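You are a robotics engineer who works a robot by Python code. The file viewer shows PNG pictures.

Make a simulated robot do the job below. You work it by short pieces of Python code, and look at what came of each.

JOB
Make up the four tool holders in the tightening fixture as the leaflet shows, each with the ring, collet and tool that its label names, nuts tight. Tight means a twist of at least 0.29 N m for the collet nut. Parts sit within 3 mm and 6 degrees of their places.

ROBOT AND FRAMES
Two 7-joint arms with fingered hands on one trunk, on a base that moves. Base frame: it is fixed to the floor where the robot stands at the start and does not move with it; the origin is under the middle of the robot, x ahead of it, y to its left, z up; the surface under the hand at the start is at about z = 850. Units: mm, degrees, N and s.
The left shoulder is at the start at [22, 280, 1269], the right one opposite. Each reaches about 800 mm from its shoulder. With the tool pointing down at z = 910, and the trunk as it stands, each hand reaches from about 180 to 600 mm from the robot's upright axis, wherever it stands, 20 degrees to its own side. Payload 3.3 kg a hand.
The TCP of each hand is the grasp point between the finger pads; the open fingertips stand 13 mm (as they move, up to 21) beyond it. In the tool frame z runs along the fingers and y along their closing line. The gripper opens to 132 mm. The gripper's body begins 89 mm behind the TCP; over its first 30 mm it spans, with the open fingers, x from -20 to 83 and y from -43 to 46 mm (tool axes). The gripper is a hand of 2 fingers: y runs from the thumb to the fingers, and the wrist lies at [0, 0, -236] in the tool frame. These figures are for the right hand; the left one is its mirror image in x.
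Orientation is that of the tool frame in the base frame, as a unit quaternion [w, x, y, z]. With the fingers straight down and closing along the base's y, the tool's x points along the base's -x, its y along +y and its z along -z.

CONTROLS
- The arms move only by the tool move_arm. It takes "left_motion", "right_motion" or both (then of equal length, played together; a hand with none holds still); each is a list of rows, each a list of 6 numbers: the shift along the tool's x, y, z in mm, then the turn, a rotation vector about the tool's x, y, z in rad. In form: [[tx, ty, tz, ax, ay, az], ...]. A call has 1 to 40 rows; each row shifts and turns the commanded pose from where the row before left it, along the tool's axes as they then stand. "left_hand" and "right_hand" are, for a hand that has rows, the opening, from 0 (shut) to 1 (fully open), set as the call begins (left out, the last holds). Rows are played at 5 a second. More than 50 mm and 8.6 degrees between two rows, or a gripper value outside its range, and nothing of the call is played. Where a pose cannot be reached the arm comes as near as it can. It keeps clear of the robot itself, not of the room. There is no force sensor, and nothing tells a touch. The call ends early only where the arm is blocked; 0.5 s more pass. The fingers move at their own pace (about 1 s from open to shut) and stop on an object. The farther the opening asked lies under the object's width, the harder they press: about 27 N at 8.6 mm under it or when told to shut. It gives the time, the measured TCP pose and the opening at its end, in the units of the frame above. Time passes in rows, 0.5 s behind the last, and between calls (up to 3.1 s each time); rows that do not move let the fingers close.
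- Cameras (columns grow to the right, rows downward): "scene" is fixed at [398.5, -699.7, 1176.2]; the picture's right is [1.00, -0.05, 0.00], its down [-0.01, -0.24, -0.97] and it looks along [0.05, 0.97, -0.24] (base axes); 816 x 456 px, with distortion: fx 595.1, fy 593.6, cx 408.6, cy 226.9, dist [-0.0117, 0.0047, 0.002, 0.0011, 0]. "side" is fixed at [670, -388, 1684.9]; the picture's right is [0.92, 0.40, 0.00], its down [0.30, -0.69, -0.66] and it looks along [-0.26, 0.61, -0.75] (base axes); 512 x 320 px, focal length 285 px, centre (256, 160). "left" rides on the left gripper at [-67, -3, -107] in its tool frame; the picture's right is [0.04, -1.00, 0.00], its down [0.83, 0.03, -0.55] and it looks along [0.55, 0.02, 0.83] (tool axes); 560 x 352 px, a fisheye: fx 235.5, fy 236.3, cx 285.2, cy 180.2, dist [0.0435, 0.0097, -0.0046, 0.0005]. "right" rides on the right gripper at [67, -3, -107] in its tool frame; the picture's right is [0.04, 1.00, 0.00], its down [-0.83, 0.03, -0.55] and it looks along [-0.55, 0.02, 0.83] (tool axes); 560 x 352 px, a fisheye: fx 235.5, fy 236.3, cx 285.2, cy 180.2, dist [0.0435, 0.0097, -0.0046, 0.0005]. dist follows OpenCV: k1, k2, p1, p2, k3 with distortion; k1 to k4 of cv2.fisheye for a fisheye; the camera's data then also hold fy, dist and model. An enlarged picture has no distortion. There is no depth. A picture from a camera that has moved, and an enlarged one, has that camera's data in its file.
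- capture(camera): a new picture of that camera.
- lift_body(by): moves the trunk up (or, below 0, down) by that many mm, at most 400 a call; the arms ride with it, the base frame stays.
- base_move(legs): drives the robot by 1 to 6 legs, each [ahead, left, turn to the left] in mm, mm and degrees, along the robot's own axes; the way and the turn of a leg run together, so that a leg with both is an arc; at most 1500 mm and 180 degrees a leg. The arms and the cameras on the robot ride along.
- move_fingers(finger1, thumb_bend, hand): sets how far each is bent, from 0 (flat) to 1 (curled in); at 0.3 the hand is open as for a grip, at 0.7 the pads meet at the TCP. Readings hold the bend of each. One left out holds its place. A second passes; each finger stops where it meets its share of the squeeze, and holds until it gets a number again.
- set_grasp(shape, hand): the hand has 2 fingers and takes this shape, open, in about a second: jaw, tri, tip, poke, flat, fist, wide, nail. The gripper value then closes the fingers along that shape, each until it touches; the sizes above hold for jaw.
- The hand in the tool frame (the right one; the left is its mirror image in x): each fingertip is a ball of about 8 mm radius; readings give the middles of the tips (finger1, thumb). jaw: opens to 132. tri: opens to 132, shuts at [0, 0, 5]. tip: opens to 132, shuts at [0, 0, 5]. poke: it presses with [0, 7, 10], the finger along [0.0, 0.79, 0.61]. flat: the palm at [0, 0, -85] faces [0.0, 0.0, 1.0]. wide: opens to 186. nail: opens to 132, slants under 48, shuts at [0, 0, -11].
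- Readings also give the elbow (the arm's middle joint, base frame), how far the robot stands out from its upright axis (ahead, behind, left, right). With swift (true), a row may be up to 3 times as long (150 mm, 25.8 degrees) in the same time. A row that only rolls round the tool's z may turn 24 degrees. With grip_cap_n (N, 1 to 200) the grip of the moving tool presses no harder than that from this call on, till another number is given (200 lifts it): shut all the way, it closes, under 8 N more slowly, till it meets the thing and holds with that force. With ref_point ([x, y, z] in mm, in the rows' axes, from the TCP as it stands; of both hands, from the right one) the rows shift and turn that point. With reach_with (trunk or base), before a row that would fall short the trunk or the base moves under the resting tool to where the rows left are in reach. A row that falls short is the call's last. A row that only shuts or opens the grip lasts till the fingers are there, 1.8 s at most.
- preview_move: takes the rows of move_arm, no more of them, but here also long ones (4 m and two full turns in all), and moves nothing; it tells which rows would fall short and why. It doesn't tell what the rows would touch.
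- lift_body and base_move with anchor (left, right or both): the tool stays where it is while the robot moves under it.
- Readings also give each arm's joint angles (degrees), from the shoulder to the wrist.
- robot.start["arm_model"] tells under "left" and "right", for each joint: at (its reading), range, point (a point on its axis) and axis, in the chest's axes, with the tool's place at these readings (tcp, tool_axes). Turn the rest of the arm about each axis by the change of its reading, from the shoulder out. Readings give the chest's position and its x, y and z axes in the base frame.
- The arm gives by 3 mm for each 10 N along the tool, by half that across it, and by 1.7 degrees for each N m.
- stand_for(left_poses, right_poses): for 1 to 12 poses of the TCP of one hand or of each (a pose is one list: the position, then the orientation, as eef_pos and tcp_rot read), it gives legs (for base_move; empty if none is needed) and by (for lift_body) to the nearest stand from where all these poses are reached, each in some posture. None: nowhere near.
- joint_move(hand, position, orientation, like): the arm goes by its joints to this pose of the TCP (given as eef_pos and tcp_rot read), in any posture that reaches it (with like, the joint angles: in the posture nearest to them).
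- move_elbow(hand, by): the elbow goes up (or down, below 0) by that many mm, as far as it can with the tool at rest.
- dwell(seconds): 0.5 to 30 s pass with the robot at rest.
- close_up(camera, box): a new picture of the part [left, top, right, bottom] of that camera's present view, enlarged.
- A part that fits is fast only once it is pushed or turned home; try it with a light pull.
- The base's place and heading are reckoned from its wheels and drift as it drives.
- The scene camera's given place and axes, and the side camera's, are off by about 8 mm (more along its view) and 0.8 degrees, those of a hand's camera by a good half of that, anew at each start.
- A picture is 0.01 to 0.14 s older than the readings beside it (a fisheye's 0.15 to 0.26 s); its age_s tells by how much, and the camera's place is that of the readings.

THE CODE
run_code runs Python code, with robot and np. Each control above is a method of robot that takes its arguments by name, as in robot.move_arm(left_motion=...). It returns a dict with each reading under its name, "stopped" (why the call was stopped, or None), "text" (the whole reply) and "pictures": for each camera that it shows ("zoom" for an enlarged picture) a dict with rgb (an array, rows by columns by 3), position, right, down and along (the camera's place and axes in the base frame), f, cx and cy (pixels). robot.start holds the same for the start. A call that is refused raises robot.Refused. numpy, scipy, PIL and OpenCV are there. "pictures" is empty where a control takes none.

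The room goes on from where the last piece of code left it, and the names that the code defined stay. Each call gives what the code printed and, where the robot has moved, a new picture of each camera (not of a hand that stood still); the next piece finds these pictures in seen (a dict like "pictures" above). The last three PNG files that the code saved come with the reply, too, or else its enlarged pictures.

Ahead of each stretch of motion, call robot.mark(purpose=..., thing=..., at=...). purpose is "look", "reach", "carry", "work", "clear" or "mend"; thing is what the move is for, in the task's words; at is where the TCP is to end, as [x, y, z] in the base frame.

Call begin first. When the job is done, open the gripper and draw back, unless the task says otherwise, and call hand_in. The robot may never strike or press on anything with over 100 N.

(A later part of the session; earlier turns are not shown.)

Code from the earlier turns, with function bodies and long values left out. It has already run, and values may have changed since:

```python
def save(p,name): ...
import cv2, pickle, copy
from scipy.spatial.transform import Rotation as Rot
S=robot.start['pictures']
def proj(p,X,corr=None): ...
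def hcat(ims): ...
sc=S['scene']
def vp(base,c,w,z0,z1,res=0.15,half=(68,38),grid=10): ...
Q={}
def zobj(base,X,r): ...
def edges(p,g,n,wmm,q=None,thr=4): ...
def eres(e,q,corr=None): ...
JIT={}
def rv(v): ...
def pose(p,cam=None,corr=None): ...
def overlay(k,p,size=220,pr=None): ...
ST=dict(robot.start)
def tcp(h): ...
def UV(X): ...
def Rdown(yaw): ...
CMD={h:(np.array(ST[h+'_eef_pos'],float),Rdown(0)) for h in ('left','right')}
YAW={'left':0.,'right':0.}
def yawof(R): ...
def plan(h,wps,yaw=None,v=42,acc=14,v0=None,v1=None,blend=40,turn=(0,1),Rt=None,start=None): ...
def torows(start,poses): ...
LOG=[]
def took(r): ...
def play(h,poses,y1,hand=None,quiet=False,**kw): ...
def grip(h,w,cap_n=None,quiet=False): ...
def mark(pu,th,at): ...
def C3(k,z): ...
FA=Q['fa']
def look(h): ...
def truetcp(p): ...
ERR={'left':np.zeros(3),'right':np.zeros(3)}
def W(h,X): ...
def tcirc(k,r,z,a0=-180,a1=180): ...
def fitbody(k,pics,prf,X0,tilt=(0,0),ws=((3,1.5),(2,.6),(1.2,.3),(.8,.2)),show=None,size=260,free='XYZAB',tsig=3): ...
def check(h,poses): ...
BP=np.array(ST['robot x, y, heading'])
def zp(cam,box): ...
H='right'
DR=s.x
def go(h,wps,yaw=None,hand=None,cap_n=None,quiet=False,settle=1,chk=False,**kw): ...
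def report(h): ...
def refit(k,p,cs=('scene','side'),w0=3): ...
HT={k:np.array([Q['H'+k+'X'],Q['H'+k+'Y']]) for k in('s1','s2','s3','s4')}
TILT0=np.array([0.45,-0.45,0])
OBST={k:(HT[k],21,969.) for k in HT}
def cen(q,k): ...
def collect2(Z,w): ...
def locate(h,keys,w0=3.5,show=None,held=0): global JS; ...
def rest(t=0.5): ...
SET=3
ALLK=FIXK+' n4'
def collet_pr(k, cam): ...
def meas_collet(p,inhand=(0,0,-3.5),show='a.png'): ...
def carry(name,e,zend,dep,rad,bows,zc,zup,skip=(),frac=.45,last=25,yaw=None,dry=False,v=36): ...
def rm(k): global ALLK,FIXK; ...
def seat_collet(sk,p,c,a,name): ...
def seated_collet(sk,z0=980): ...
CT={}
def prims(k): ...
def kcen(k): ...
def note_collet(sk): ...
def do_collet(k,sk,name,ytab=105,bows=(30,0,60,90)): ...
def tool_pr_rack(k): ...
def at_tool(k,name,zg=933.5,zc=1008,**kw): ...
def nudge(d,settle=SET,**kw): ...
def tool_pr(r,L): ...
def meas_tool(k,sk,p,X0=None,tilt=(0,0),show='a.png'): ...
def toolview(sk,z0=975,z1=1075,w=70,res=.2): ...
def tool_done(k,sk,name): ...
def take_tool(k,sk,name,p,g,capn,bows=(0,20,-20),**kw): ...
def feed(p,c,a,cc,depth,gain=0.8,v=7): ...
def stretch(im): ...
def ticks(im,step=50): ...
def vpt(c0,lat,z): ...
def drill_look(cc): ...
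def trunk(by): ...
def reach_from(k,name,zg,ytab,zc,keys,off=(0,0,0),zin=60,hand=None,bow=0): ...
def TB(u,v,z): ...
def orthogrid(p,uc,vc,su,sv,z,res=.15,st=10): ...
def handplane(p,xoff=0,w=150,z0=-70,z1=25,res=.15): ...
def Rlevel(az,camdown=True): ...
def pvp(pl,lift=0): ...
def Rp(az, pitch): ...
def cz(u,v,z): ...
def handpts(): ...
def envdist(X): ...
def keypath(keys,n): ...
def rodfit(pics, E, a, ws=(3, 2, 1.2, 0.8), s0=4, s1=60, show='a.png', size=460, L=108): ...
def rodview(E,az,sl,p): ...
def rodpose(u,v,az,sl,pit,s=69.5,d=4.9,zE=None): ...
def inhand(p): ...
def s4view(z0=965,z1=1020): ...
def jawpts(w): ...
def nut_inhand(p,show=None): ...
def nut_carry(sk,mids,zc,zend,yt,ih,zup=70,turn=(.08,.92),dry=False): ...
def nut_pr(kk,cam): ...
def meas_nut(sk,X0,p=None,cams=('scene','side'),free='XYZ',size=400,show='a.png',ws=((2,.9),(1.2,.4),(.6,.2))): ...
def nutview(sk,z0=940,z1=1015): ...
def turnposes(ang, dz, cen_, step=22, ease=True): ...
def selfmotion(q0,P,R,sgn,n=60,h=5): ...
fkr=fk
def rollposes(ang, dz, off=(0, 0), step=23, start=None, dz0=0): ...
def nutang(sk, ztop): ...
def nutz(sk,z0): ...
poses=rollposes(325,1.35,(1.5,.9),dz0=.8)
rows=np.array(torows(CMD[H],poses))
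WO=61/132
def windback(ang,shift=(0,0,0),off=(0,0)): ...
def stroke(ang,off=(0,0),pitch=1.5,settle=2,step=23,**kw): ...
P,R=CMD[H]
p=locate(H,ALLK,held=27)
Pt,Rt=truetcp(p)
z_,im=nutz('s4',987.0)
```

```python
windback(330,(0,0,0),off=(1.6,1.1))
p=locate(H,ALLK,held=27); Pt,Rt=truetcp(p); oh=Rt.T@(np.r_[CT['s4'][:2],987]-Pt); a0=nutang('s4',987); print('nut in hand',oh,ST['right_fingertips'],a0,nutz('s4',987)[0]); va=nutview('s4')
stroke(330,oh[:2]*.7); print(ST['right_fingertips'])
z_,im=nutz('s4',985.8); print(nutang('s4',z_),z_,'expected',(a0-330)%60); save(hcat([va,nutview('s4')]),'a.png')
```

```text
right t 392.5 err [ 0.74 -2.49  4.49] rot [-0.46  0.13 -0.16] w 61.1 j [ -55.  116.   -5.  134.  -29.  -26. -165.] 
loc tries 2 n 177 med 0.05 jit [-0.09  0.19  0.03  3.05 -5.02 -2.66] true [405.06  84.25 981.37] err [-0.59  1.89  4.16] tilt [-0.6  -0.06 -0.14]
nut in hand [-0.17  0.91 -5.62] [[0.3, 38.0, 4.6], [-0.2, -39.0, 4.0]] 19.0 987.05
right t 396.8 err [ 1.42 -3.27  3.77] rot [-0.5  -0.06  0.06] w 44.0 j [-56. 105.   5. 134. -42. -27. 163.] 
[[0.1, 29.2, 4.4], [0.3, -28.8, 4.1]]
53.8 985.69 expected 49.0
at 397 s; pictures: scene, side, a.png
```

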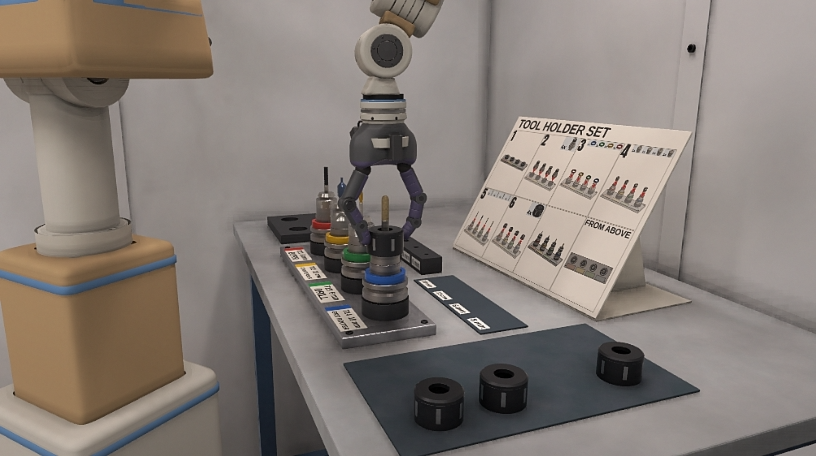

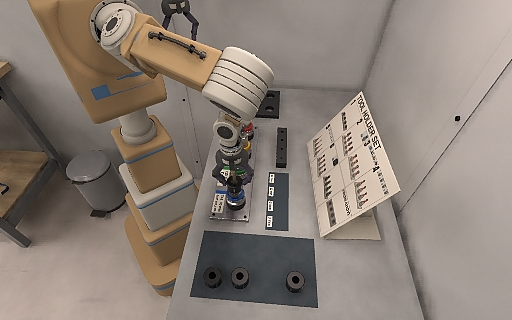

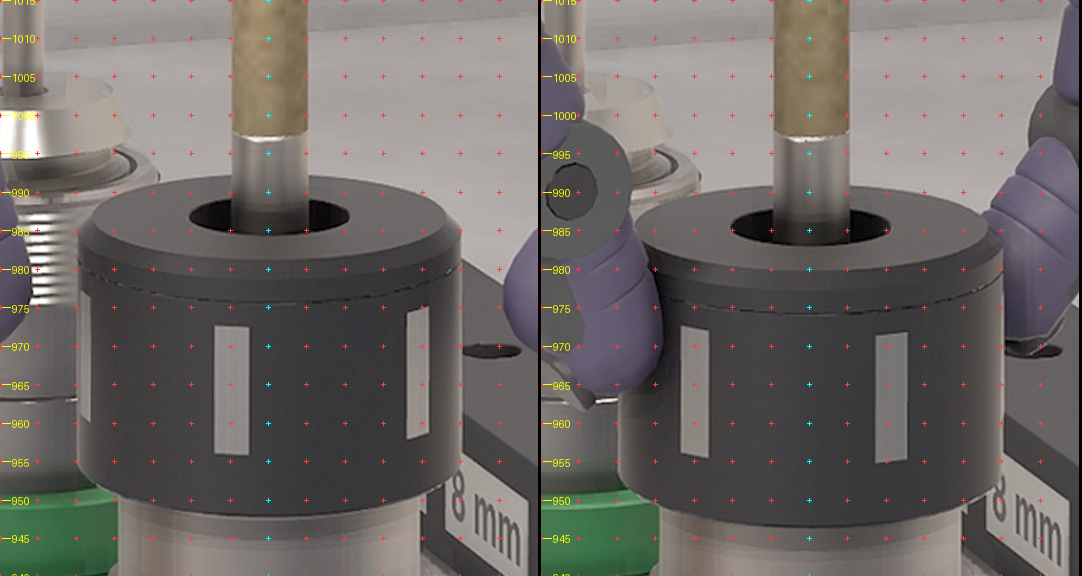

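```python
def stroke(ang,off=(0,0),pitch=1.5,settle=2,step=23,pre=2,dz=None,**kw):
    P,R=CMD[H]; ps=[(P,R)]*pre+rollposes(ang,pitch*ang/360 if dz is None else dz,off,step=step); ps+=[ps[-1]]*settle
    assert check(H,ps); play(H,ps,YAW[H]-ang,hand=0.0,**kw)
windback(180,(0,0,0.5),off=(0,0.5))
p=locate(H,ALLK,held=27); Pt,Rt=truetcp(p); oh=Rt.T@(np.r_[CT['s4'][:2],985.7]-Pt); a0=nutang('s4',985.7); print('nut in hand',oh,ST['right_fingertips'],a0,nutz('s4',985.7)[0]); va=nutview('s4')
stroke(180,oh[:2]*.7,step=14,dz=.4,settle=3); print(ST['right_fingertips'],ST['right_joint angles'],ST['right_tcp_rot'])
z_,im=nutz('s4',985.3); print(nutang('s4',z_),z_,'expected',(a0-180)%60)
p=locate(H,ALLK,held=27); save(hcat([va,nutview('s4')]),'a.png')
```

```text
right t 400.0 err [ 0.83 -2.71  5.26] rot [-0.28  0.07  0.06] w 61.3 j [-54. 110.  -1. 134. -36. -26. -17.] 
loc tries 1 n 170 med 0.05 jit [-0.08 -0.06  0.03  0.85  1.48  2.19] true [406.68  83.92 981.25] err [0.12 1.45 4.9 ] tilt [-0.19  0.1   0.03]
nut in hand [-0.44  0.62 -4.46] [[-0.2, 38.4, 5.4], [-1.0, -38.9, 4.4]] 53.8 985.67
right t 404.8 err [-1.01 -2.16  5.16] rot [-0.32  0.23  0.06] w 43.4 j [-57. 105.   5. 134. -42. -26. 162.] 
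[[0.7, 29.3, 5.3], [0.5, -29.7, 4.1]] [-56.6, 105.2, 5.2, 133.5, -41.8, -26.2, 162.5] [0.001, 0.528, 0.849, 0.002]
15.5 984.39 expected 53.8
loc tries 2 n 133 med 0.05 jit [-0.07  0.14  0.06  5.16 -4.29 -2.44] true [404.78  85.83 981.16] err [-0.73  3.19  5.22] tilt [-0.21 -0.01  0.24]
at 405 s; pictures: scene, side, a.png
```

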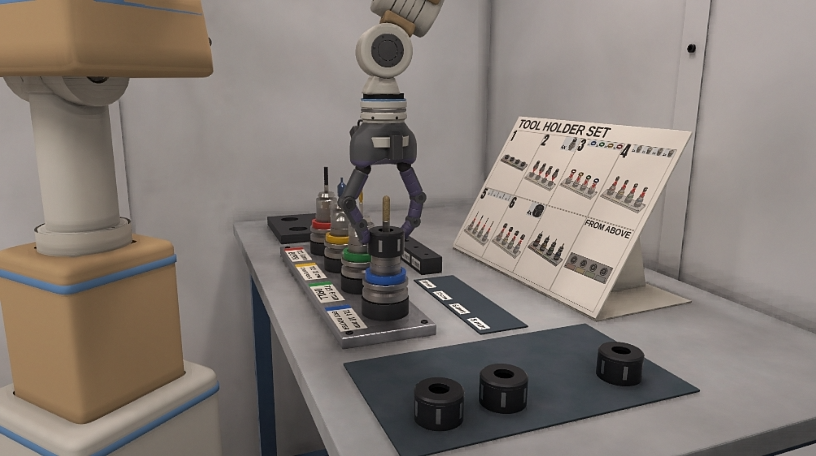

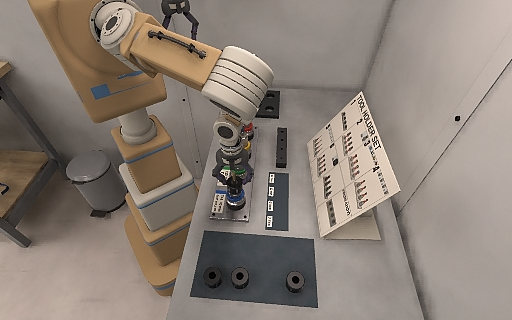

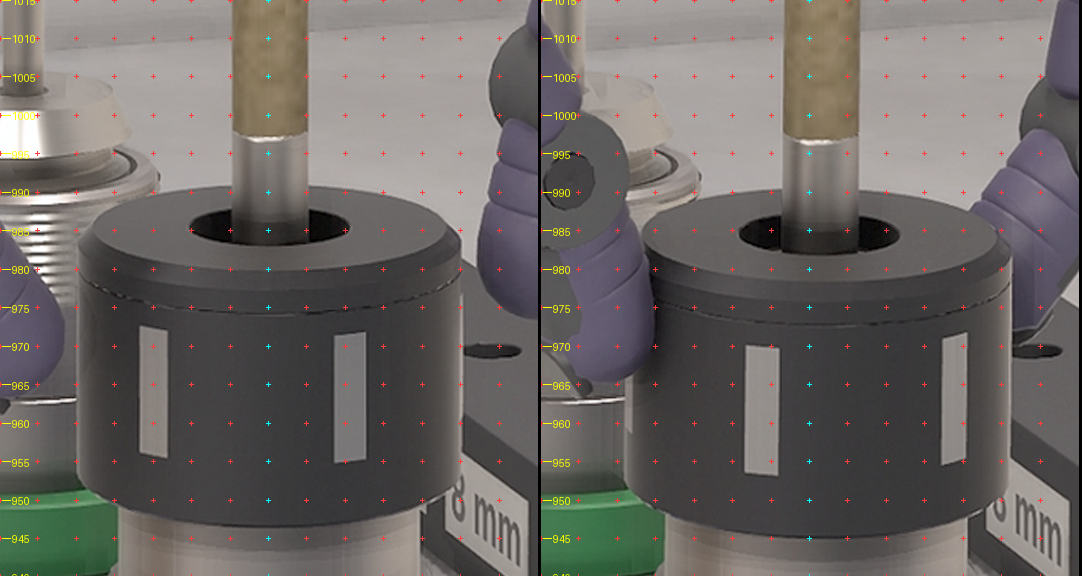

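```python
Pt,Rt=truetcp(p)
c=meas_nut('s4',np.r_[CT['s4'][:2]+[1.2,-1.5],985.0],p,free='XYZAB',show='b.png'); print(Rt.T@(c-Pt))
def yawerr(n=3):
    out=[]
    import io,contextlib
    for i in range(n):
        with contextlib.redirect_stdout(io.StringIO()): q=locate(H,ALLK.replace('K4 ','').replace('K3 ','K3 '),held=27)
        out.append(Rot.from_matrix(truetcp(q)[1]@CMD[H][1].T).as_rotvec(degrees=True)[2])
    return np.round(out,2)
print(yawerr())
save(hcat([stretch(zp(H,[200,90,380,250])['rgb']),handplane(p,0,110,-40,25,.14)]),'a.png')
```

```text
N [407.02  81.99 985.21] slope% [ 0.84 -1.65] sd [0.04 0.05 0.04 0.22 0.25] med {'scene': 0.04, 'side': 0.19, 'right': 0.08}
nut top - collet [ 1.12 -2.03  4.97]
[-4.44  0.37 -4.05]
[0.24 0.24 0.24]
at 405 s; pictures: b.png, a.png
```

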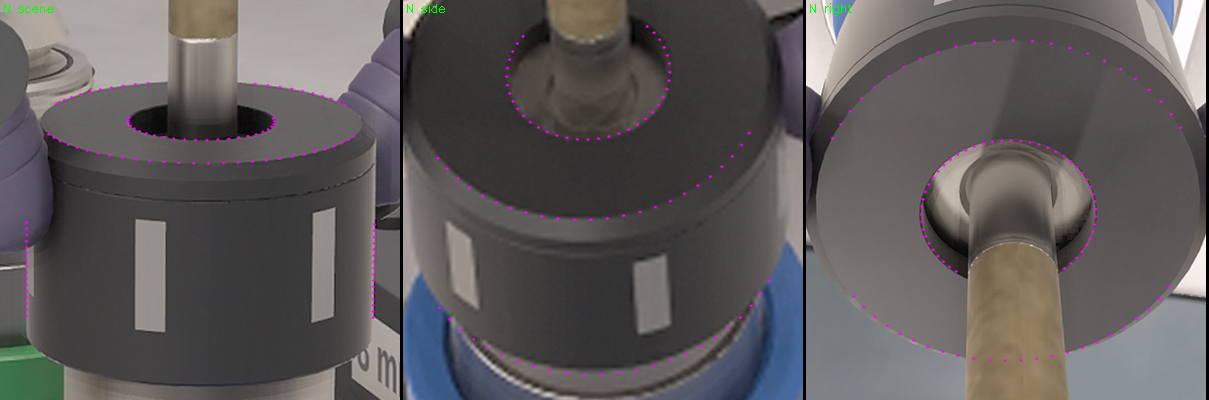

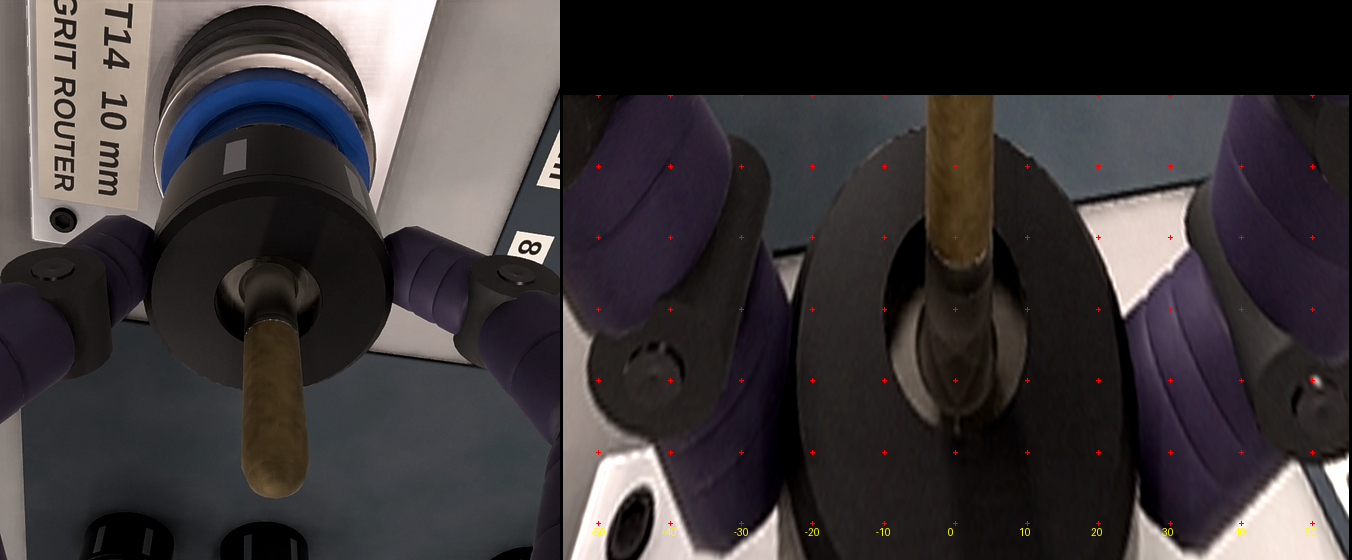

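```python
j_l=np.array(ST['right_joint angles']); q_l=ST['right_tcp_rot']
mark('clear','collet nut',CMD[H][0])
P,R=CMD[H]; play(H,[(P,R)]*3,YAW[H],hand=66/132)
print(np.array(ST['right_joint angles'])-j_l,q_l,ST['right_tcp_rot'],yawerr(1))
p=locate(H,ALLK,held=27)
c=meas_nut('s4',np.r_[CT['s4'][:2],985.2],p,free='XYZAB',show='b.png'); print(nutang('s4',985.2),nutz('s4',985.2)[0])
save(vp(sc,CT['s4'][:2],90,860,1045,.25,(130,73),10),'a.png')
```

```text
right t 406.4 err [ 1.67 -4.88  5.46] rot [-0.22  0.17  0.06] w 66.1 j [-56. 105.   5. 134. -42. -26. 163.] 
[ 0.1  0.  -0.1  0.1 -0.2  0.   0.3] [0.001, 0.528, 0.849, 0.002] [0.001, 0.528, 0.849, 0.003] [0.05]
loc tries 2 n 138 med 0.06 jit [-0.03  0.08  0.05  5.07 -4.05 -2.45] true [405.52  84.17 981.18] err [0.01 1.53 5.24] tilt [-0.39 -0.03  0.04]
N [406.01  84.13 985.14] slope% [0.05 0.08] sd [0.04 0.06 0.04 0.22 0.26] med {'scene': 0.04, 'side': 0.21, 'right': 0.06}
nut top - collet [0.11 0.11 4.91]
14.0 985.14
at 406 s; pictures: scene, right, side, b.png, a.png
```

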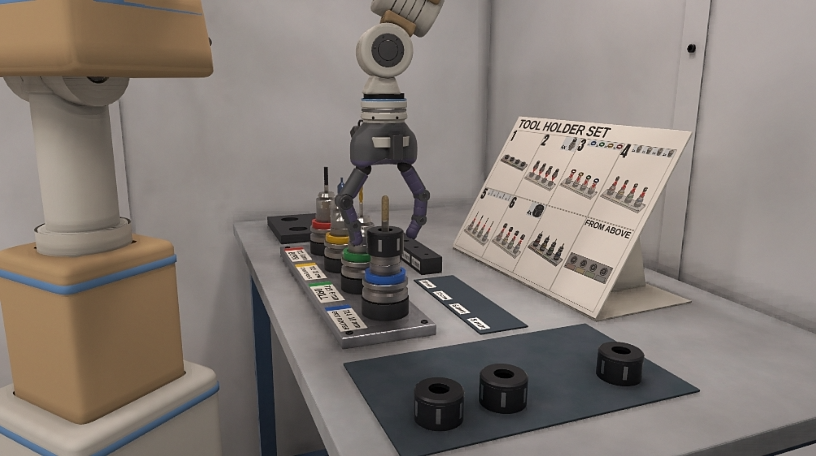

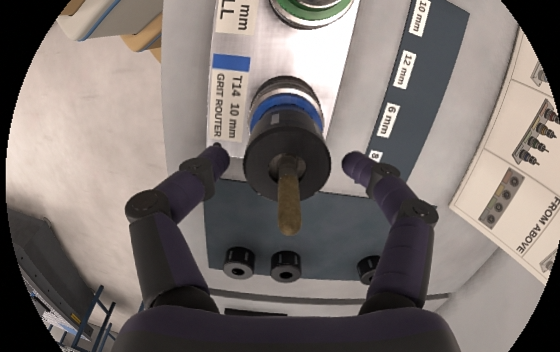

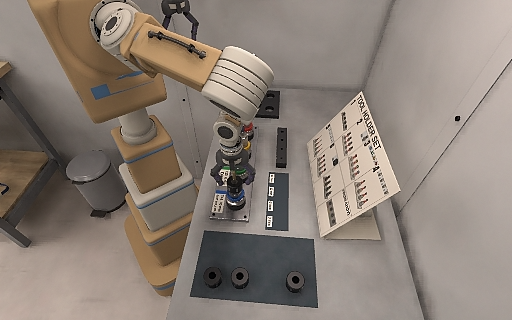

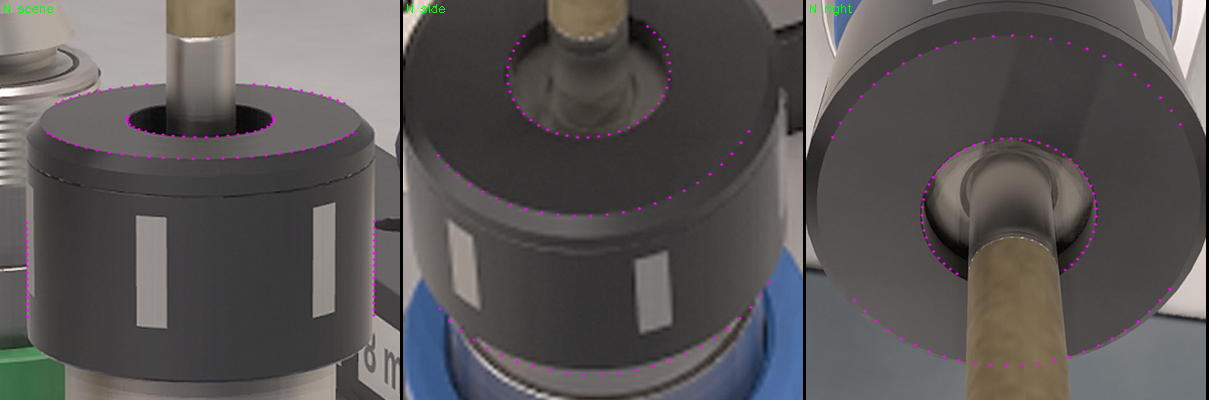

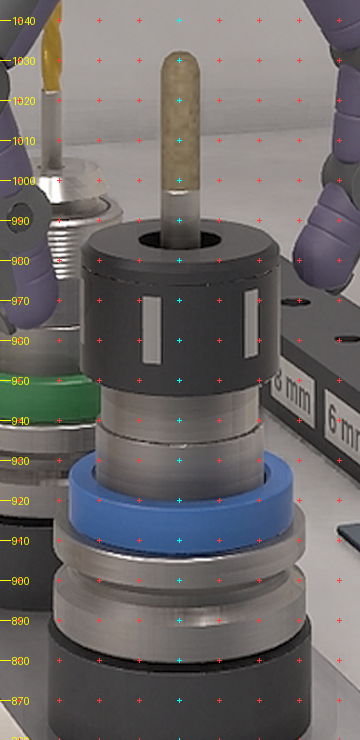

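```python
def yaw_now():
    q=np.array(ST['right_joint angles']); Rk=fkr(q)[1]
    return round(yawof(Rk),2),round(yawof(tcp(H)[1]),2),q[6]
def camyaw(pp):
    global look
    _l=look
    try:
        import io,contextlib
        with contextlib.redirect_stdout(io.StringIO()): q=locate(H,ALLK.replace('K4 ',''),held=27)
    finally: look=_l
    return round(yawof(truetcp(q)[1]),2)
mark('work','collet nut',CMD[H][0])
print('free',yaw_now(),camyaw(None))
P,R=CMD[H]; play(H,[(P,R)]*3,YAW[H],hand=0.0,quiet=True); print('gripped',yaw_now(),camyaw(None),ST['right_width'])
play(H,[(P,R@rv([0,0,a])) for a in (2.5,5)],YAW[H]-5,quiet=True); print('turned',ST['time_s'],yaw_now(),camyaw(None))
print(nutang('s4',985.2))
P,R=CMD[H]; mark('clear','collet nut',CMD[H][0]); play(H,[(P,R)]*2,YAW[H],hand=66/132,quiet=True); print('open',ST['time_s'],yaw_now(),camyaw(None))
print(nutang('s4',985.2),nutz('s4',985.2)[0]); save(nutview('s4'),'a.png')
```

```text
free (np.float64(-63.75), np.float64(-63.76), np.float64(162.8)) -64.21
gripped (np.float64(-63.94), np.float64(-64.01), np.float64(162.9)) -64.31 44.3
turned 409.0 (np.float64(-68.59), np.float64(-68.56), np.float64(168.0)) -69.12
13.5
open 410.3 (np.float64(-68.99), np.float64(-69.06), np.float64(168.5)) -69.45
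13.8 985.15
at 410 s; pictures: scene, right, side, a.png
```

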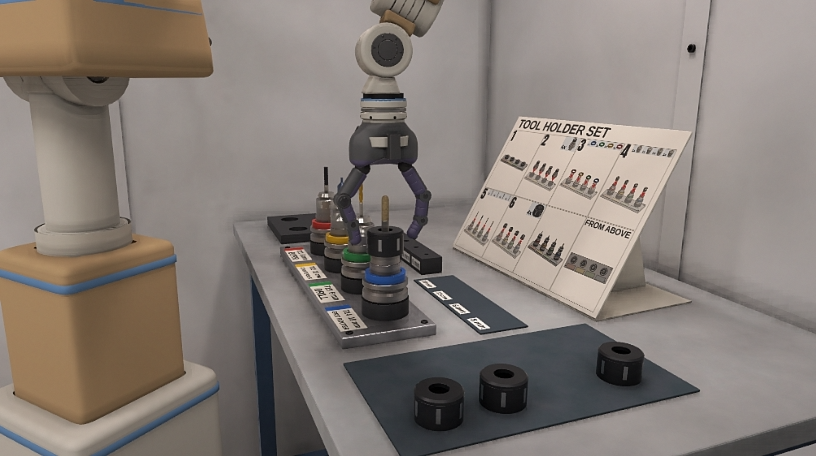

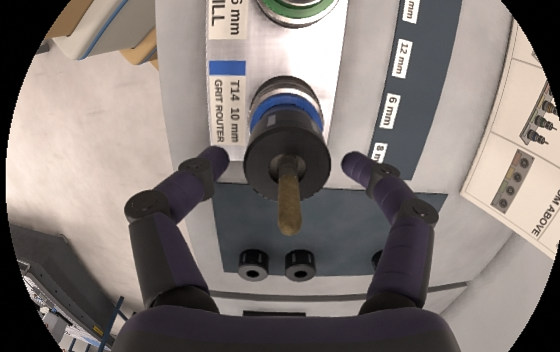

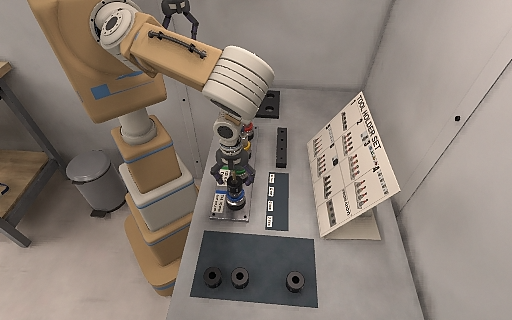

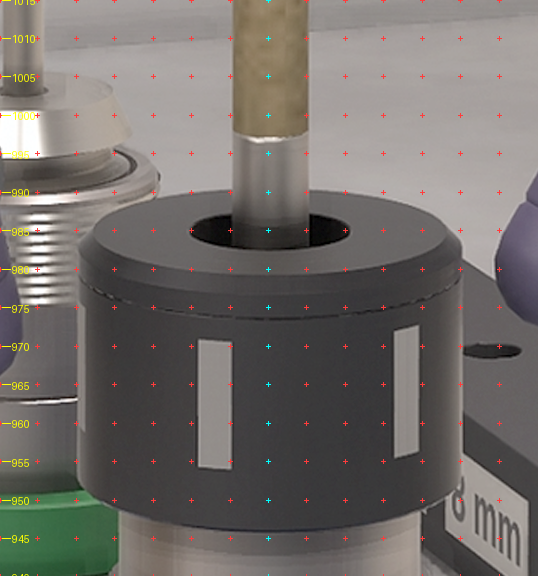

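```python
for t in LOG:
    d=dict(l.split(': ',1) for l in t.split('\n') if ': ' in l)
    if 'time_s' in d and 60<float(d['time_s'])<235:
        P_=np.array(eval(d['right_eef_pos'])); uv=UV(P_)
        if (abs(uv[0])<12 and P_[2]>1000) or uv[1]<-260: print(d['time_s'],uv.round(0),P_[2],np.round(eval(d['right_joint angles'])),d['right_elbow'],eval(d['chest position'])[2])
```

```text
69.8 [ 213. -308.] 867.6 [  57.   66. -121.   45.  -32.   27.  -98.] [484.5, 3.4, 1306.9] 1394.2
70.5 [ 211. -314.] 866.8 [  56.   67. -121.   45.  -31.   27.  -99.] [483.9, 0.3, 1312.1] 1394.2
70.9 [ 210. -315.] 867.5 [  56.   67. -121.   45.  -31.   27.  -99.] [480.3, 2.9, 1310.0] 1394.2
72.4 [ 210. -316.] 867.4 [  56.   67. -121.   45.  -31.   27.  -99.] [480.3, 2.9, 1310.0] 1394.2
85.4 [ 115. -401.] 870.5 [  58.   84. -137.   68.  -12.   19. -110.] [467.9, -78.1, 1349.4] 1392.4
85.9 [ 114. -398.] 866.9 [  58.   84. -137.   68.  -11.   18. -110.] [468.7, -77.5, 1348.0] 1392.4
87.4 [ 114. -398.] 866.9 [  58.   84. -137.   68.  -11.   18. -110.] [470.7, -80.7, 1348.2] 1392.4
100.1 [ -17. -336.] 869.6 [  65.   94. -148.  103.   -6.  -12.  -98.] [451.2, -117.3, 1376.3] 1395.3
100.6 [ -15. -335.] 867.9 [  64.   93. -148.  103.   -6.  -12.  -97.] [451.4, -113.7, 1373.4] 1395.3
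102.2 [ -14. -334.] 867.7 [  64.   93. -148.  102.   -6.  -12.  -97.] [451.4, -113.7, 1373.4] 1395.3
113.0 [ 126. -313.] 868.3 [  56.   83. -119.   78.  -27.    6. -110.] [473.7, -64.6, 1351.0] 1393.2
113.4 [ 130. -312.] 868.0 [  56.   83. -119.   78.  -27.    6. -110.] [472.0, -66.1, 1347.9] 1393.2
114.7 [ 130. -312.] 868.1 [  56.   83. -119.   78.  -27.    6. -110.] [472.0, -66.1, 1347.9] 1393.2
131.7 [ -2. 173.] 1008.6 [  90.   18. -109.   97.  -71.   -3.   13.] [413.0, 258.0, 1383.9] 1393.1
144.4 [-1. 62.] 1010.5 [  90.   38. -111.  122.  -72.  -11.   16.] [466.2, 170.7, 1381.9] 1394.8
156.3 [  1. -47.] 1011.6 [  92.   60. -117.  137.  -72.  -18.    8.] [501.2, 61.1, 1385.1] 1392.1
167.2 [   1. -158.] 1011.4 [  89.   91. -115.  141.  -73.  -20.  -19.] [465.1, -88.3, 1382.4] 1394.3
180.9 [-0. 63.] 1065.4 [ 104.   38. -115.  127.  -70.   -1.   21.] [467.3, 171.3, 1442.7] 1392.9
184.2 [ 0. 63.] 1026.9 [  99.   36. -119.  123.  -66.   -6.   18.] [467.8, 181.8, 1418.6] 1393.2
185.9 [-1. 63.] 1013.4 [  97.   36. -120.  122.  -65.   -8.   17.] [466.9, 182.4, 1408.8] 1393.2
187.6 [ 0. 62.] 1006.4 [  95.   35. -120.  121.  -65.   -9.   16.] [465.5, 182.1, 1401.3] 1393.3
189.4 [-0. 62.] 1006.6 [  95.   35. -120.  121.  -65.   -9.   16.] [465.5, 182.1, 1401.3] 1393.2
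198.5 [ -3. 174.] 1065.5 [ 101.   18. -111.  103.  -71.    6.   18.] [412.1, 253.3, 1436.7] 1392.1
202.6 [ -3. 170.] 1005.5 [  94.   17. -116.   98.  -65.    0.   14.] [407.8, 258.1, 1397.1] 1392.7
204.4 [ -4. 171.] 1006.4 [  94.   17. -116.   98.  -65.    0.   15.] [408.1, 259.9, 1399.3] 1392.7
213.0 [  1. -48.] 1060.8 [ 108.   60. -122.  144.  -74.   -8.   14.] [496.3, 57.8, 1431.1] 1391.6
214.3 [ -2. -47.] 1057.9 [ 108.   60. -122.  141.  -73.   -5.   12.] [495.4, 61.6, 1427.4] 1391.6
232.7 [   1. -157.] 1067.4 [  86.   91. -110.  142.  -74.  -19.  -18.] [464.9, -87.1, 1433.4] 1443.6
at 410 s; pictures: none, as the robot has not moved
```

```python
def ikr(P,R,seed,it=40):
    q=np.array(seed,float)
    def res(x): a,b,_=fkr(x); return np.r_[a-P,Rot.from_matrix(b@R.T).as_rotvec(degrees=True)*5]
    for _ in range(it):
        e=res(q)
        if np.linalg.norm(e)<.05: break
        J=np.array([(res(q+np.eye(7)[k]*.01)-e)/.01 for k in range(7)]).T; dq=-J.T@np.linalg.solve(J@J.T+.05*np.eye(6),e); q=q+dq*min(1,10/abs(dq).max())
    return q,np.linalg.norm(e)
qn=np.array(ST['right_joint angles']); Pn,Rn,_=fkr(qn); print(Pn,CMD[H][0]+ERR[H])
Px=TB(2,-245,1012)
q1,e=ikr(Px,Rn,qn); print(q1.round(0),e)
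Ph=C3('n3',940); Rh=Rdown(FA+170)
for like in ([56,84,-125,85,-20,0,-130],[45,80,-105,85,-30,0,-130]):
    q2,e=ikr(Ph,Rh,like); print(q2.round(0),e)
    for f_ in np.linspace(0,1,9):
        a,b,pts=fkr(q1+(q2-q1)*f_); print(UV(a).round(0),a[2].round(0),np.degrees(np.arccos(-b[2,2])).round(0),envdist(a+jawpts(66)@b.T),pts[3].round(0))
for nm,X,yt in (('s3',np.r_[CT['s3'][:2],1072],270),('s3',np.r_[CT['s3'][:2],980],270),('s2',np.r_[CT['s2'][:2],980],270),('s1',np.r_[CT['s1'][:2],980],270),('n4',C3('n4',880),170),('n2',C3('n2',880),170)):
    sd={'s3':[95,60,-117,137,-72,-18,-160],'s2':[90,38,-111,122,-72,-11,-150],'s1':[90,18,-109,97,-71,-3,-150]}.get(nm,[56,80,-125,60,-20,10,-130])
    q2,e=ikr(X,Rdown(FA+yt),sd); print(nm,X[2],q2.round(0),round(e,1))
```

```text
[403.8   86.84 981.3 ] [405.27  84.38 981.53]
[-18. 117. -52. 134. -17. -17. 149.] 0.002147321818086753
[  57.  105. -123.   91.  -24.    7. -143.] 0.005608449718342699
code175:16: RuntimeWarning: invalid value encountered in arccos
  a,b,pts=fkr(q1+(q2-q1)*f_); print(UV(a).round(0),a[2].round(0),np.degrees(np.arccos(-b[2,2])).round(0),envdist(a+jawpts(66)@b.T),pts[3].round(0))
[   2. -245.] 1012.0 nan (56.6, 's4') [ 468.  -56. 1506.]
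[  23. -275.] 1009.0 2.0 (62.0, 'Ts4') [ 459.  -77. 1505.]
[  36. -305.] 1004.0 4.0 (71.0, 's4f') [ 451.  -96. 1499.]
[  44. -331.] 997.0 4.0 (82.8, 's4f') [ 444. -113. 1491.]
[  47. -355.] 988.0 4.0 (87.3, 'n2') [ 438. -127. 1480.]
[  48. -375.] 977.0 3.0 (76.8, 'n2') [ 433. -138. 1466.]
[  46. -391.] 965.0 2.0 (65.6, 'n2') [ 430. -147. 1452.]
[  44. -405.] 952.0 1.0 (54.0, 'n2') [ 428. -152. 1437.]
[  43. -415.] 940.0 nan (42.0, 'n3') [ 427. -154. 1422.]
[  38.  103. -113.   91.  -16.    9. -138.] 0.0008224910678833833
[   2. -245.] 1012.0 nan (56.6, 's4') [ 468.  -56. 1506.]
[  18. -271.] 1006.0 2.0 (60.3, 'Ts4') [ 462.  -74. 1502.]
[  30. -297.] 998.0 2.0 (63.8, 's4') [ 456.  -89. 1496.]
[  37. -321.] 990.0 2.0 (72.4, 's4f') [ 452. -103. 1488.]
[  41. -344.] 981.0 2.0 (81.1, 'n3') [ 447. -114. 1478.]
[  42. -365.] 971.0 2.0 (71.3, 'n2') [ 444. -124. 1467.]
[  43. -383.] 960.0 1.0 (61.2, 'n2') [ 442. -131. 1455.]
[  42. -400.] 950.0 0.0 (51.5, 'n2') [ 440. -136. 1442.]
[  43. -415.] 940.0 nan (42.0, 'n3') [ 440. -138. 1430.]
s3 1072.0 [ 102.   62. -115.  143.  -77.   -8. -152.] 0.0
s3 980.0 [  84.   59. -120.  129.  -63.  -24. -165.] 0.0
s2 980.0 [  83.   37. -113.  115.  -67.  -16. -155.] 0.0
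s1 980.0 [  85.   17. -112.   91.  -66.   -5. -157.] 0.0
n4 880.0 [  37.   65. -124.   23.   -8.   46. -123.] 0.0
n2 880.0 [  42.   91. -144.   91.   12.   -0. -131.] 0.0
at 410 s; pictures: none, as the robot has not moved
```

```python
P,R=CMD[H]; mark('clear','collet nut',TB(2,-245,1012))
poses,y1=plan(H,[P+[0,0,22],W(H,TB(2,-245,1012))],v=30,acc=10,v0=5,v1=10,blend=18); assert check(H,poses)
play(H,poses,y1)
mark('reach','collet nut',C3('n3',880))
YT=170; Rj=rv(TILT0)@Rdown(FA+YT)
# the readings' frame differs from mine by the base's drift
Rz=rv([0,0,DR[2]]); cB=np.array([BP[0],BP[1],0.])
def toread(P,R): return cB+Rz.T@(np.array(P)-cB-[DR[0],DR[1],0]),Rz.T@R
print(DR,BP)
Pj=C3('n3',940)-np.array([-1.5,0,.5]); print(toread(Pj,Rj)[0])
```

```text
right t 411.8 err [ 1.35 -4.76  6.4 ] rot [-0.36 -0.03 -0.25] w 66.2 j [-13. 116. -53. 134. -20. -17. 150.] 
[ 3.26 -8.54 -0.44] [-42.3 177.7  58.4]
[ 527.51 -125.98  939.5 ]
at 412 s; pictures: scene, right, side
```

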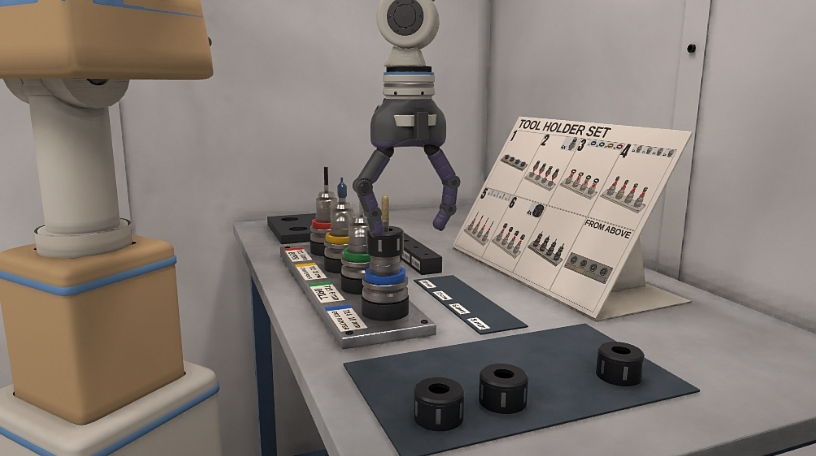

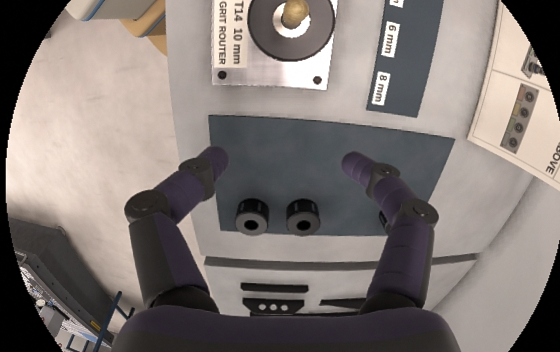

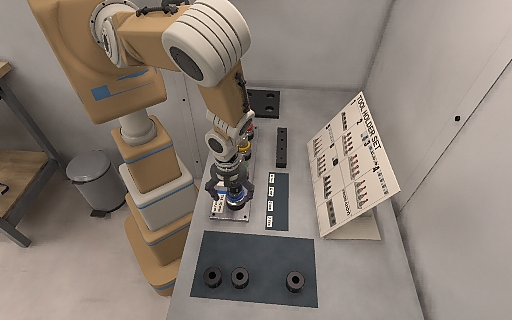

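```python
X=C3('n3',935); Pr,Rr_=toread(X+[1.0,-4.2,-0.3],Rj); qt=Rot.from_matrix(Rr_).as_quat(); qt=[float(qt[3]),*map(float,qt[:3])]
r=robot.joint_move(hand='right',position=[float(x) for x in Pr],orientation=qt,like=[57,102,-123,90,-24,7,-143]); took(r); LOG.append(r['text']); print(r['stopped'])
ERR[H]=np.array([-1.5,0,.5]); CMD[H]=(X-ERR[H],Rj); YAW[H]=FA+YT; report(H)
p=locate(H,ALLK,held=0); Pt,Rt=truetcp(p); print(Rt.T@(C3('n3',875)-Pt))
save(stretch(p['rgb']),'a.png')
```

```text
None
right t 416.7 err [ 0.25 -5.23  1.4 ] rot [ 0.16 -0.08  0.22] w 66.2 j [  49.  104. -120.   92.  -19.    8. -141.] 
loc tries 1 n 149 med 0.11 jit [-0.27 -0.23  0.18  2.29 -1.31 -0.76] true [ 526.96 -138.72  935.23] err [-1.48  0.13  0.73] tilt [ 0.03  0.23 -0.26]
[-0.34  0.58 60.23]
at 417 s; pictures: scene, right, side, a.png
```

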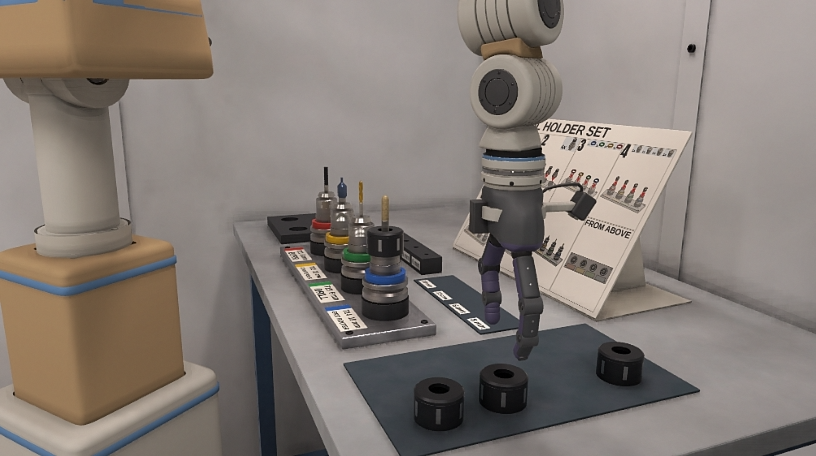

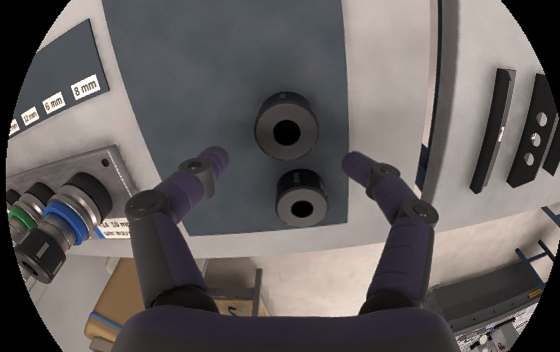

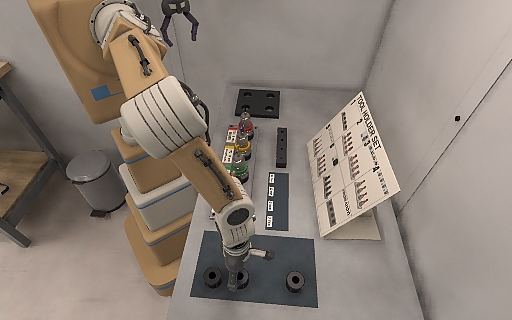

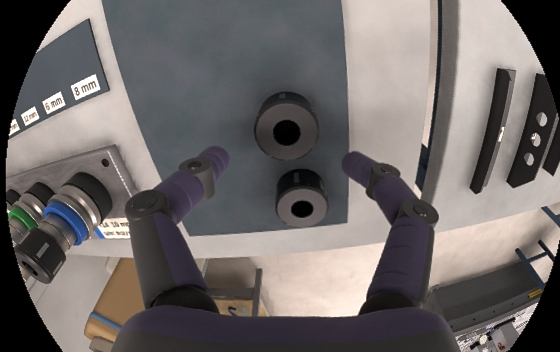

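```python
ALLK=' '.join(k for k in ALLK.split() if k!='K4'); OBST['N4']=(HT['s4'],25,985.2); TILT0=np.array([0.05,-0.25,0])
go(H,[W(H,C3('n3',880))],Rt=TILT0,v=20,acc=8,v0=6,v1=2.5,settle=SET)
p=locate(H,' '.join(k for k in ALLK.split() if k!='n3'),w0=4,held=0); Pt,Rt=truetcp(p)
Zr=refit('n3',p); print(cen(Q,'n3'),Rt.T@(C3('n3',875)-Pt),ST['right_fingertips'])
save(hcat([overlay(k,z,330) for k,z in Zr]),'a.png')
```

```text
right t 418.3 err [-0.12 -3.2   1.03] rot [ 0.2   0.04 -0.01] w 66.2 j [  45.   90. -131.   81.   -4.    9. -132.] 
loc tries 1 n 107 med 0.08 jit [ 0.13  0.12 -0.04 -0.67 -1.1  -0.75] true [ 526.6  -138.97  879.72] err [-1.82  0.    0.45] tilt [ 0.08 -0.06 -0.03]
[ 526.94 -138.81] [ 0.33 -0.09  4.72] [[-0.3, 40.8, 4.7], [0.0, -42.1, 3.7]]
at 418 s; pictures: scene, right, side, a.png
```

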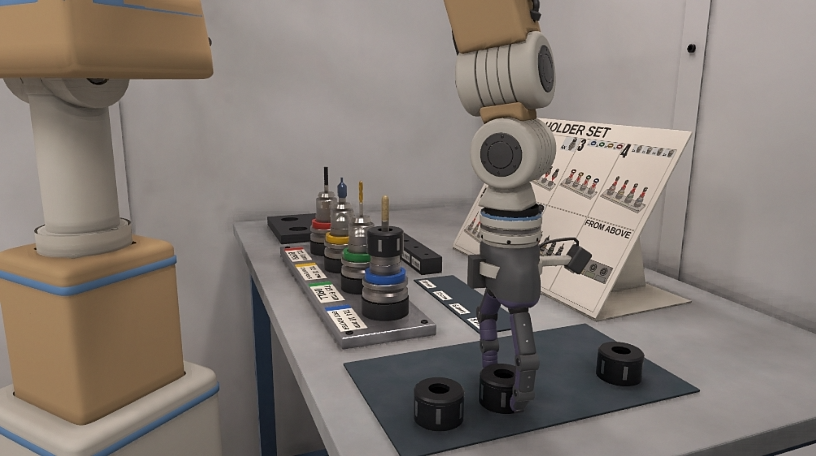

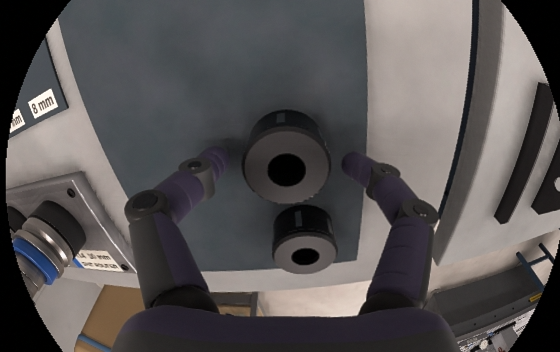

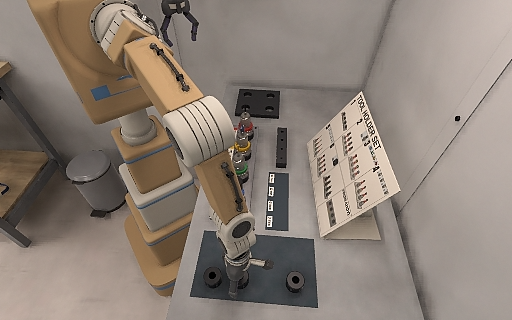

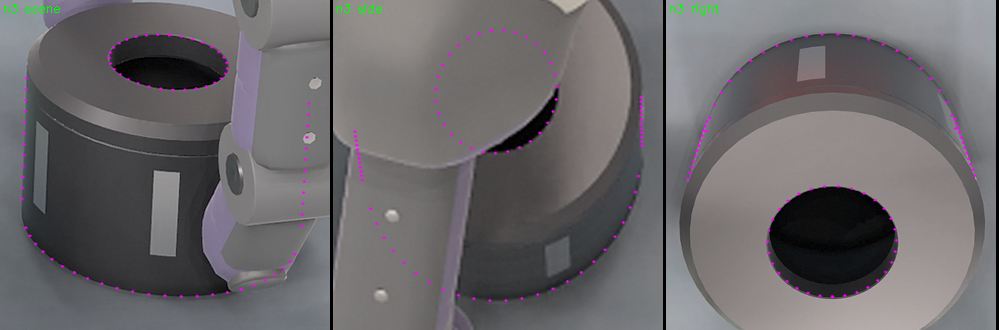

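```python
grip(H,0.0,cap_n=200); print(ST['right_fingertips'])
jprev=JIT[p['vid']].copy(); p=look(H); JIT[p['vid']]=jprev
ih,im0=nut_inhand(p); print('nut top in hand',ih); rm('n3'); save(im0,'a.png')
for mids in ([(90,-270,1020),(80,-100,1070)],[(110,-250,1020),(90,-80,1070)]):
    print(nut_carry('s3',mids,1070,1012,262,ih,dry=True))
```

```text
right t 419.9 err [-0.02 -3.2   0.63] rot [ 0.2   0.04 -0.01] w 44.0 j [  45.   90. -131.   81.   -4.    9. -132.] 
[[0.2, 29.9, 4.2], [0.3, -28.3, 4.3]]
nut top in hand [-0.06  0.03 -5.68]
24 (33.4, 'n2') (2.0, 'Ts3')
True
24 (36.3, 'n2') (2.0, 'Ts3')
True
at 420 s; pictures: scene, right, side, a.png
```

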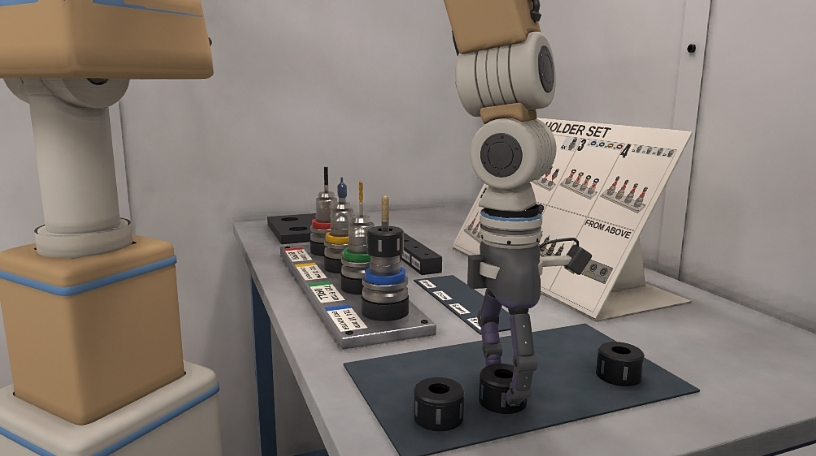

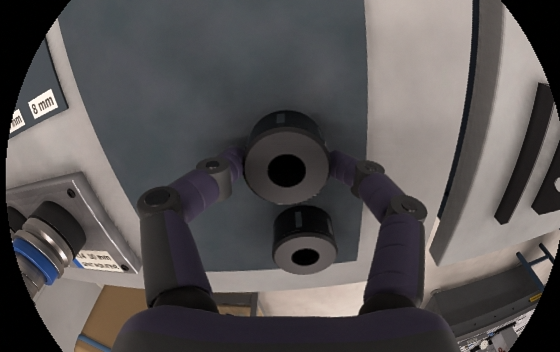

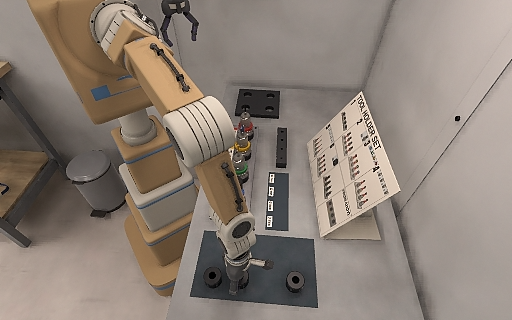

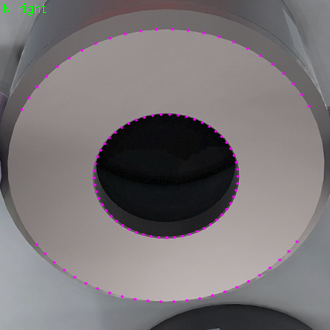

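```python
assert nut_carry('s3',[(90,-270,1020),(80,-100,1071)],1071,1010,262,ih)
p=locate(H,ALLK.replace('K3 ','').replace(' K3',''),held=27); Pt,Rt=truetcp(p)
c=meas_nut('s3',Pt+Rt@ih,p,free='XYZAB'); print(Rt.T@(c-Pt))
```

```text
24 (33.4, 'n2') (3.0, 'Ts3')
right t 425.7 err [ 0.22 -5.21  1.05] rot [ 0.02  0.34 -0.06] w 44.0 j [  91.   60. -119.  135.  -69.  -20. -151.] 
loc tries 7 n 62 med 0.17 jit [-0.07  0.17  0.03  2.38 -4.91 -1.92] true [ 368.51  188.03 1010.94] err [-3.55  0.29  1.39] tilt [-0.08  0.09 -0.09]
N [ 369.21  188.5  1016.63] slope% [-1.78  0.93] sd [0.07 0.06 0.05 0.39 0.29] med {'scene': 0.24, 'side': 0.38, 'right': 0.18}
nut top - collet [-1.07  0.8  36.46]
[ 0.32  0.78 -5.69]
at 426 s; pictures: scene, right, side, a.png
```

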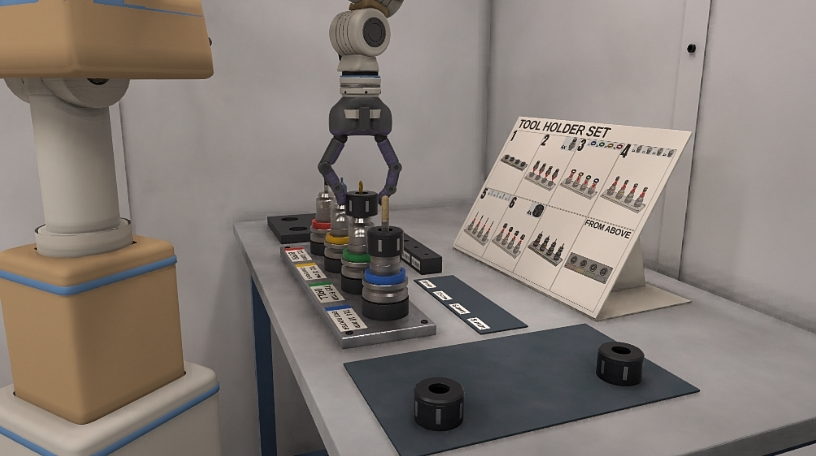

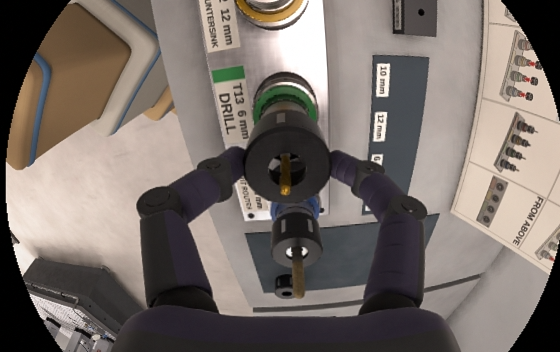

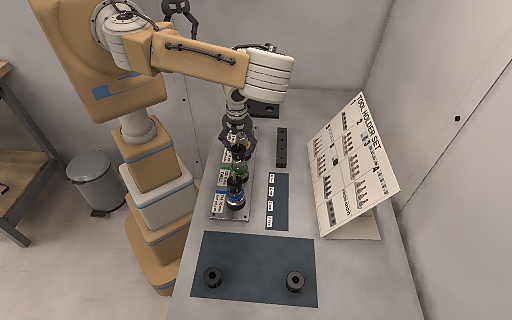

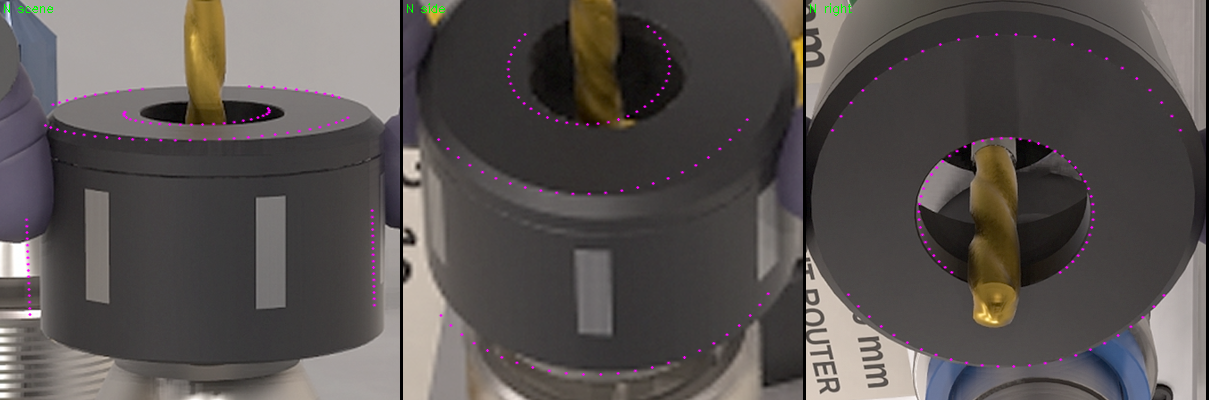

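```python
def meas2(sk,X0,show='a.png',free='XYZ'):
    import io,contextlib
    pics=[zobj(S[c],X0-[0,0,14],40) for c in ('scene','side')]; best=None
    for d in ([0,0,0],[2,0,0],[-2,0,0],[0,2,0],[0,-2,0],[2,2,0],[-2,-2,0],[2,-2,0],[-2,2,0],[0,0,2],[0,0,-2]):
        with contextlib.redirect_stdout(io.StringIO()):
            c,a,ims=fitbody('N',pics,nut_pr,X0+d,ws=((2,.9),(1.2,.4),(.6,.2)),free=free,size=400)
        E=[e for q in pics for g,n in nut_pr('N',q['cam']) for e in [edges(q,g,n,.6)] if len(e['t'])>1]
        r=np.concatenate([eres(e,Q) for e in E]); s_=(abs(r)<.2).sum()
        if best is None or s_>best[0]: best=(s_,c,a,ims,len(r))
        if s_>70: break
    s_,c,a,ims,n=best; print('inliers',s_,'of',n,'nut top - collet',(c-CT[sk]).round(2))
    if show: save(hcat(ims),show)
    return c
c=meas2('s3',np.r_[CT['s3'][:2]+[1,0],1016.5])
```

```text
inliers 65 of 91 nut top - collet [ 1.11  1.93 36.24]
at 426 s; pictures: a.png
```

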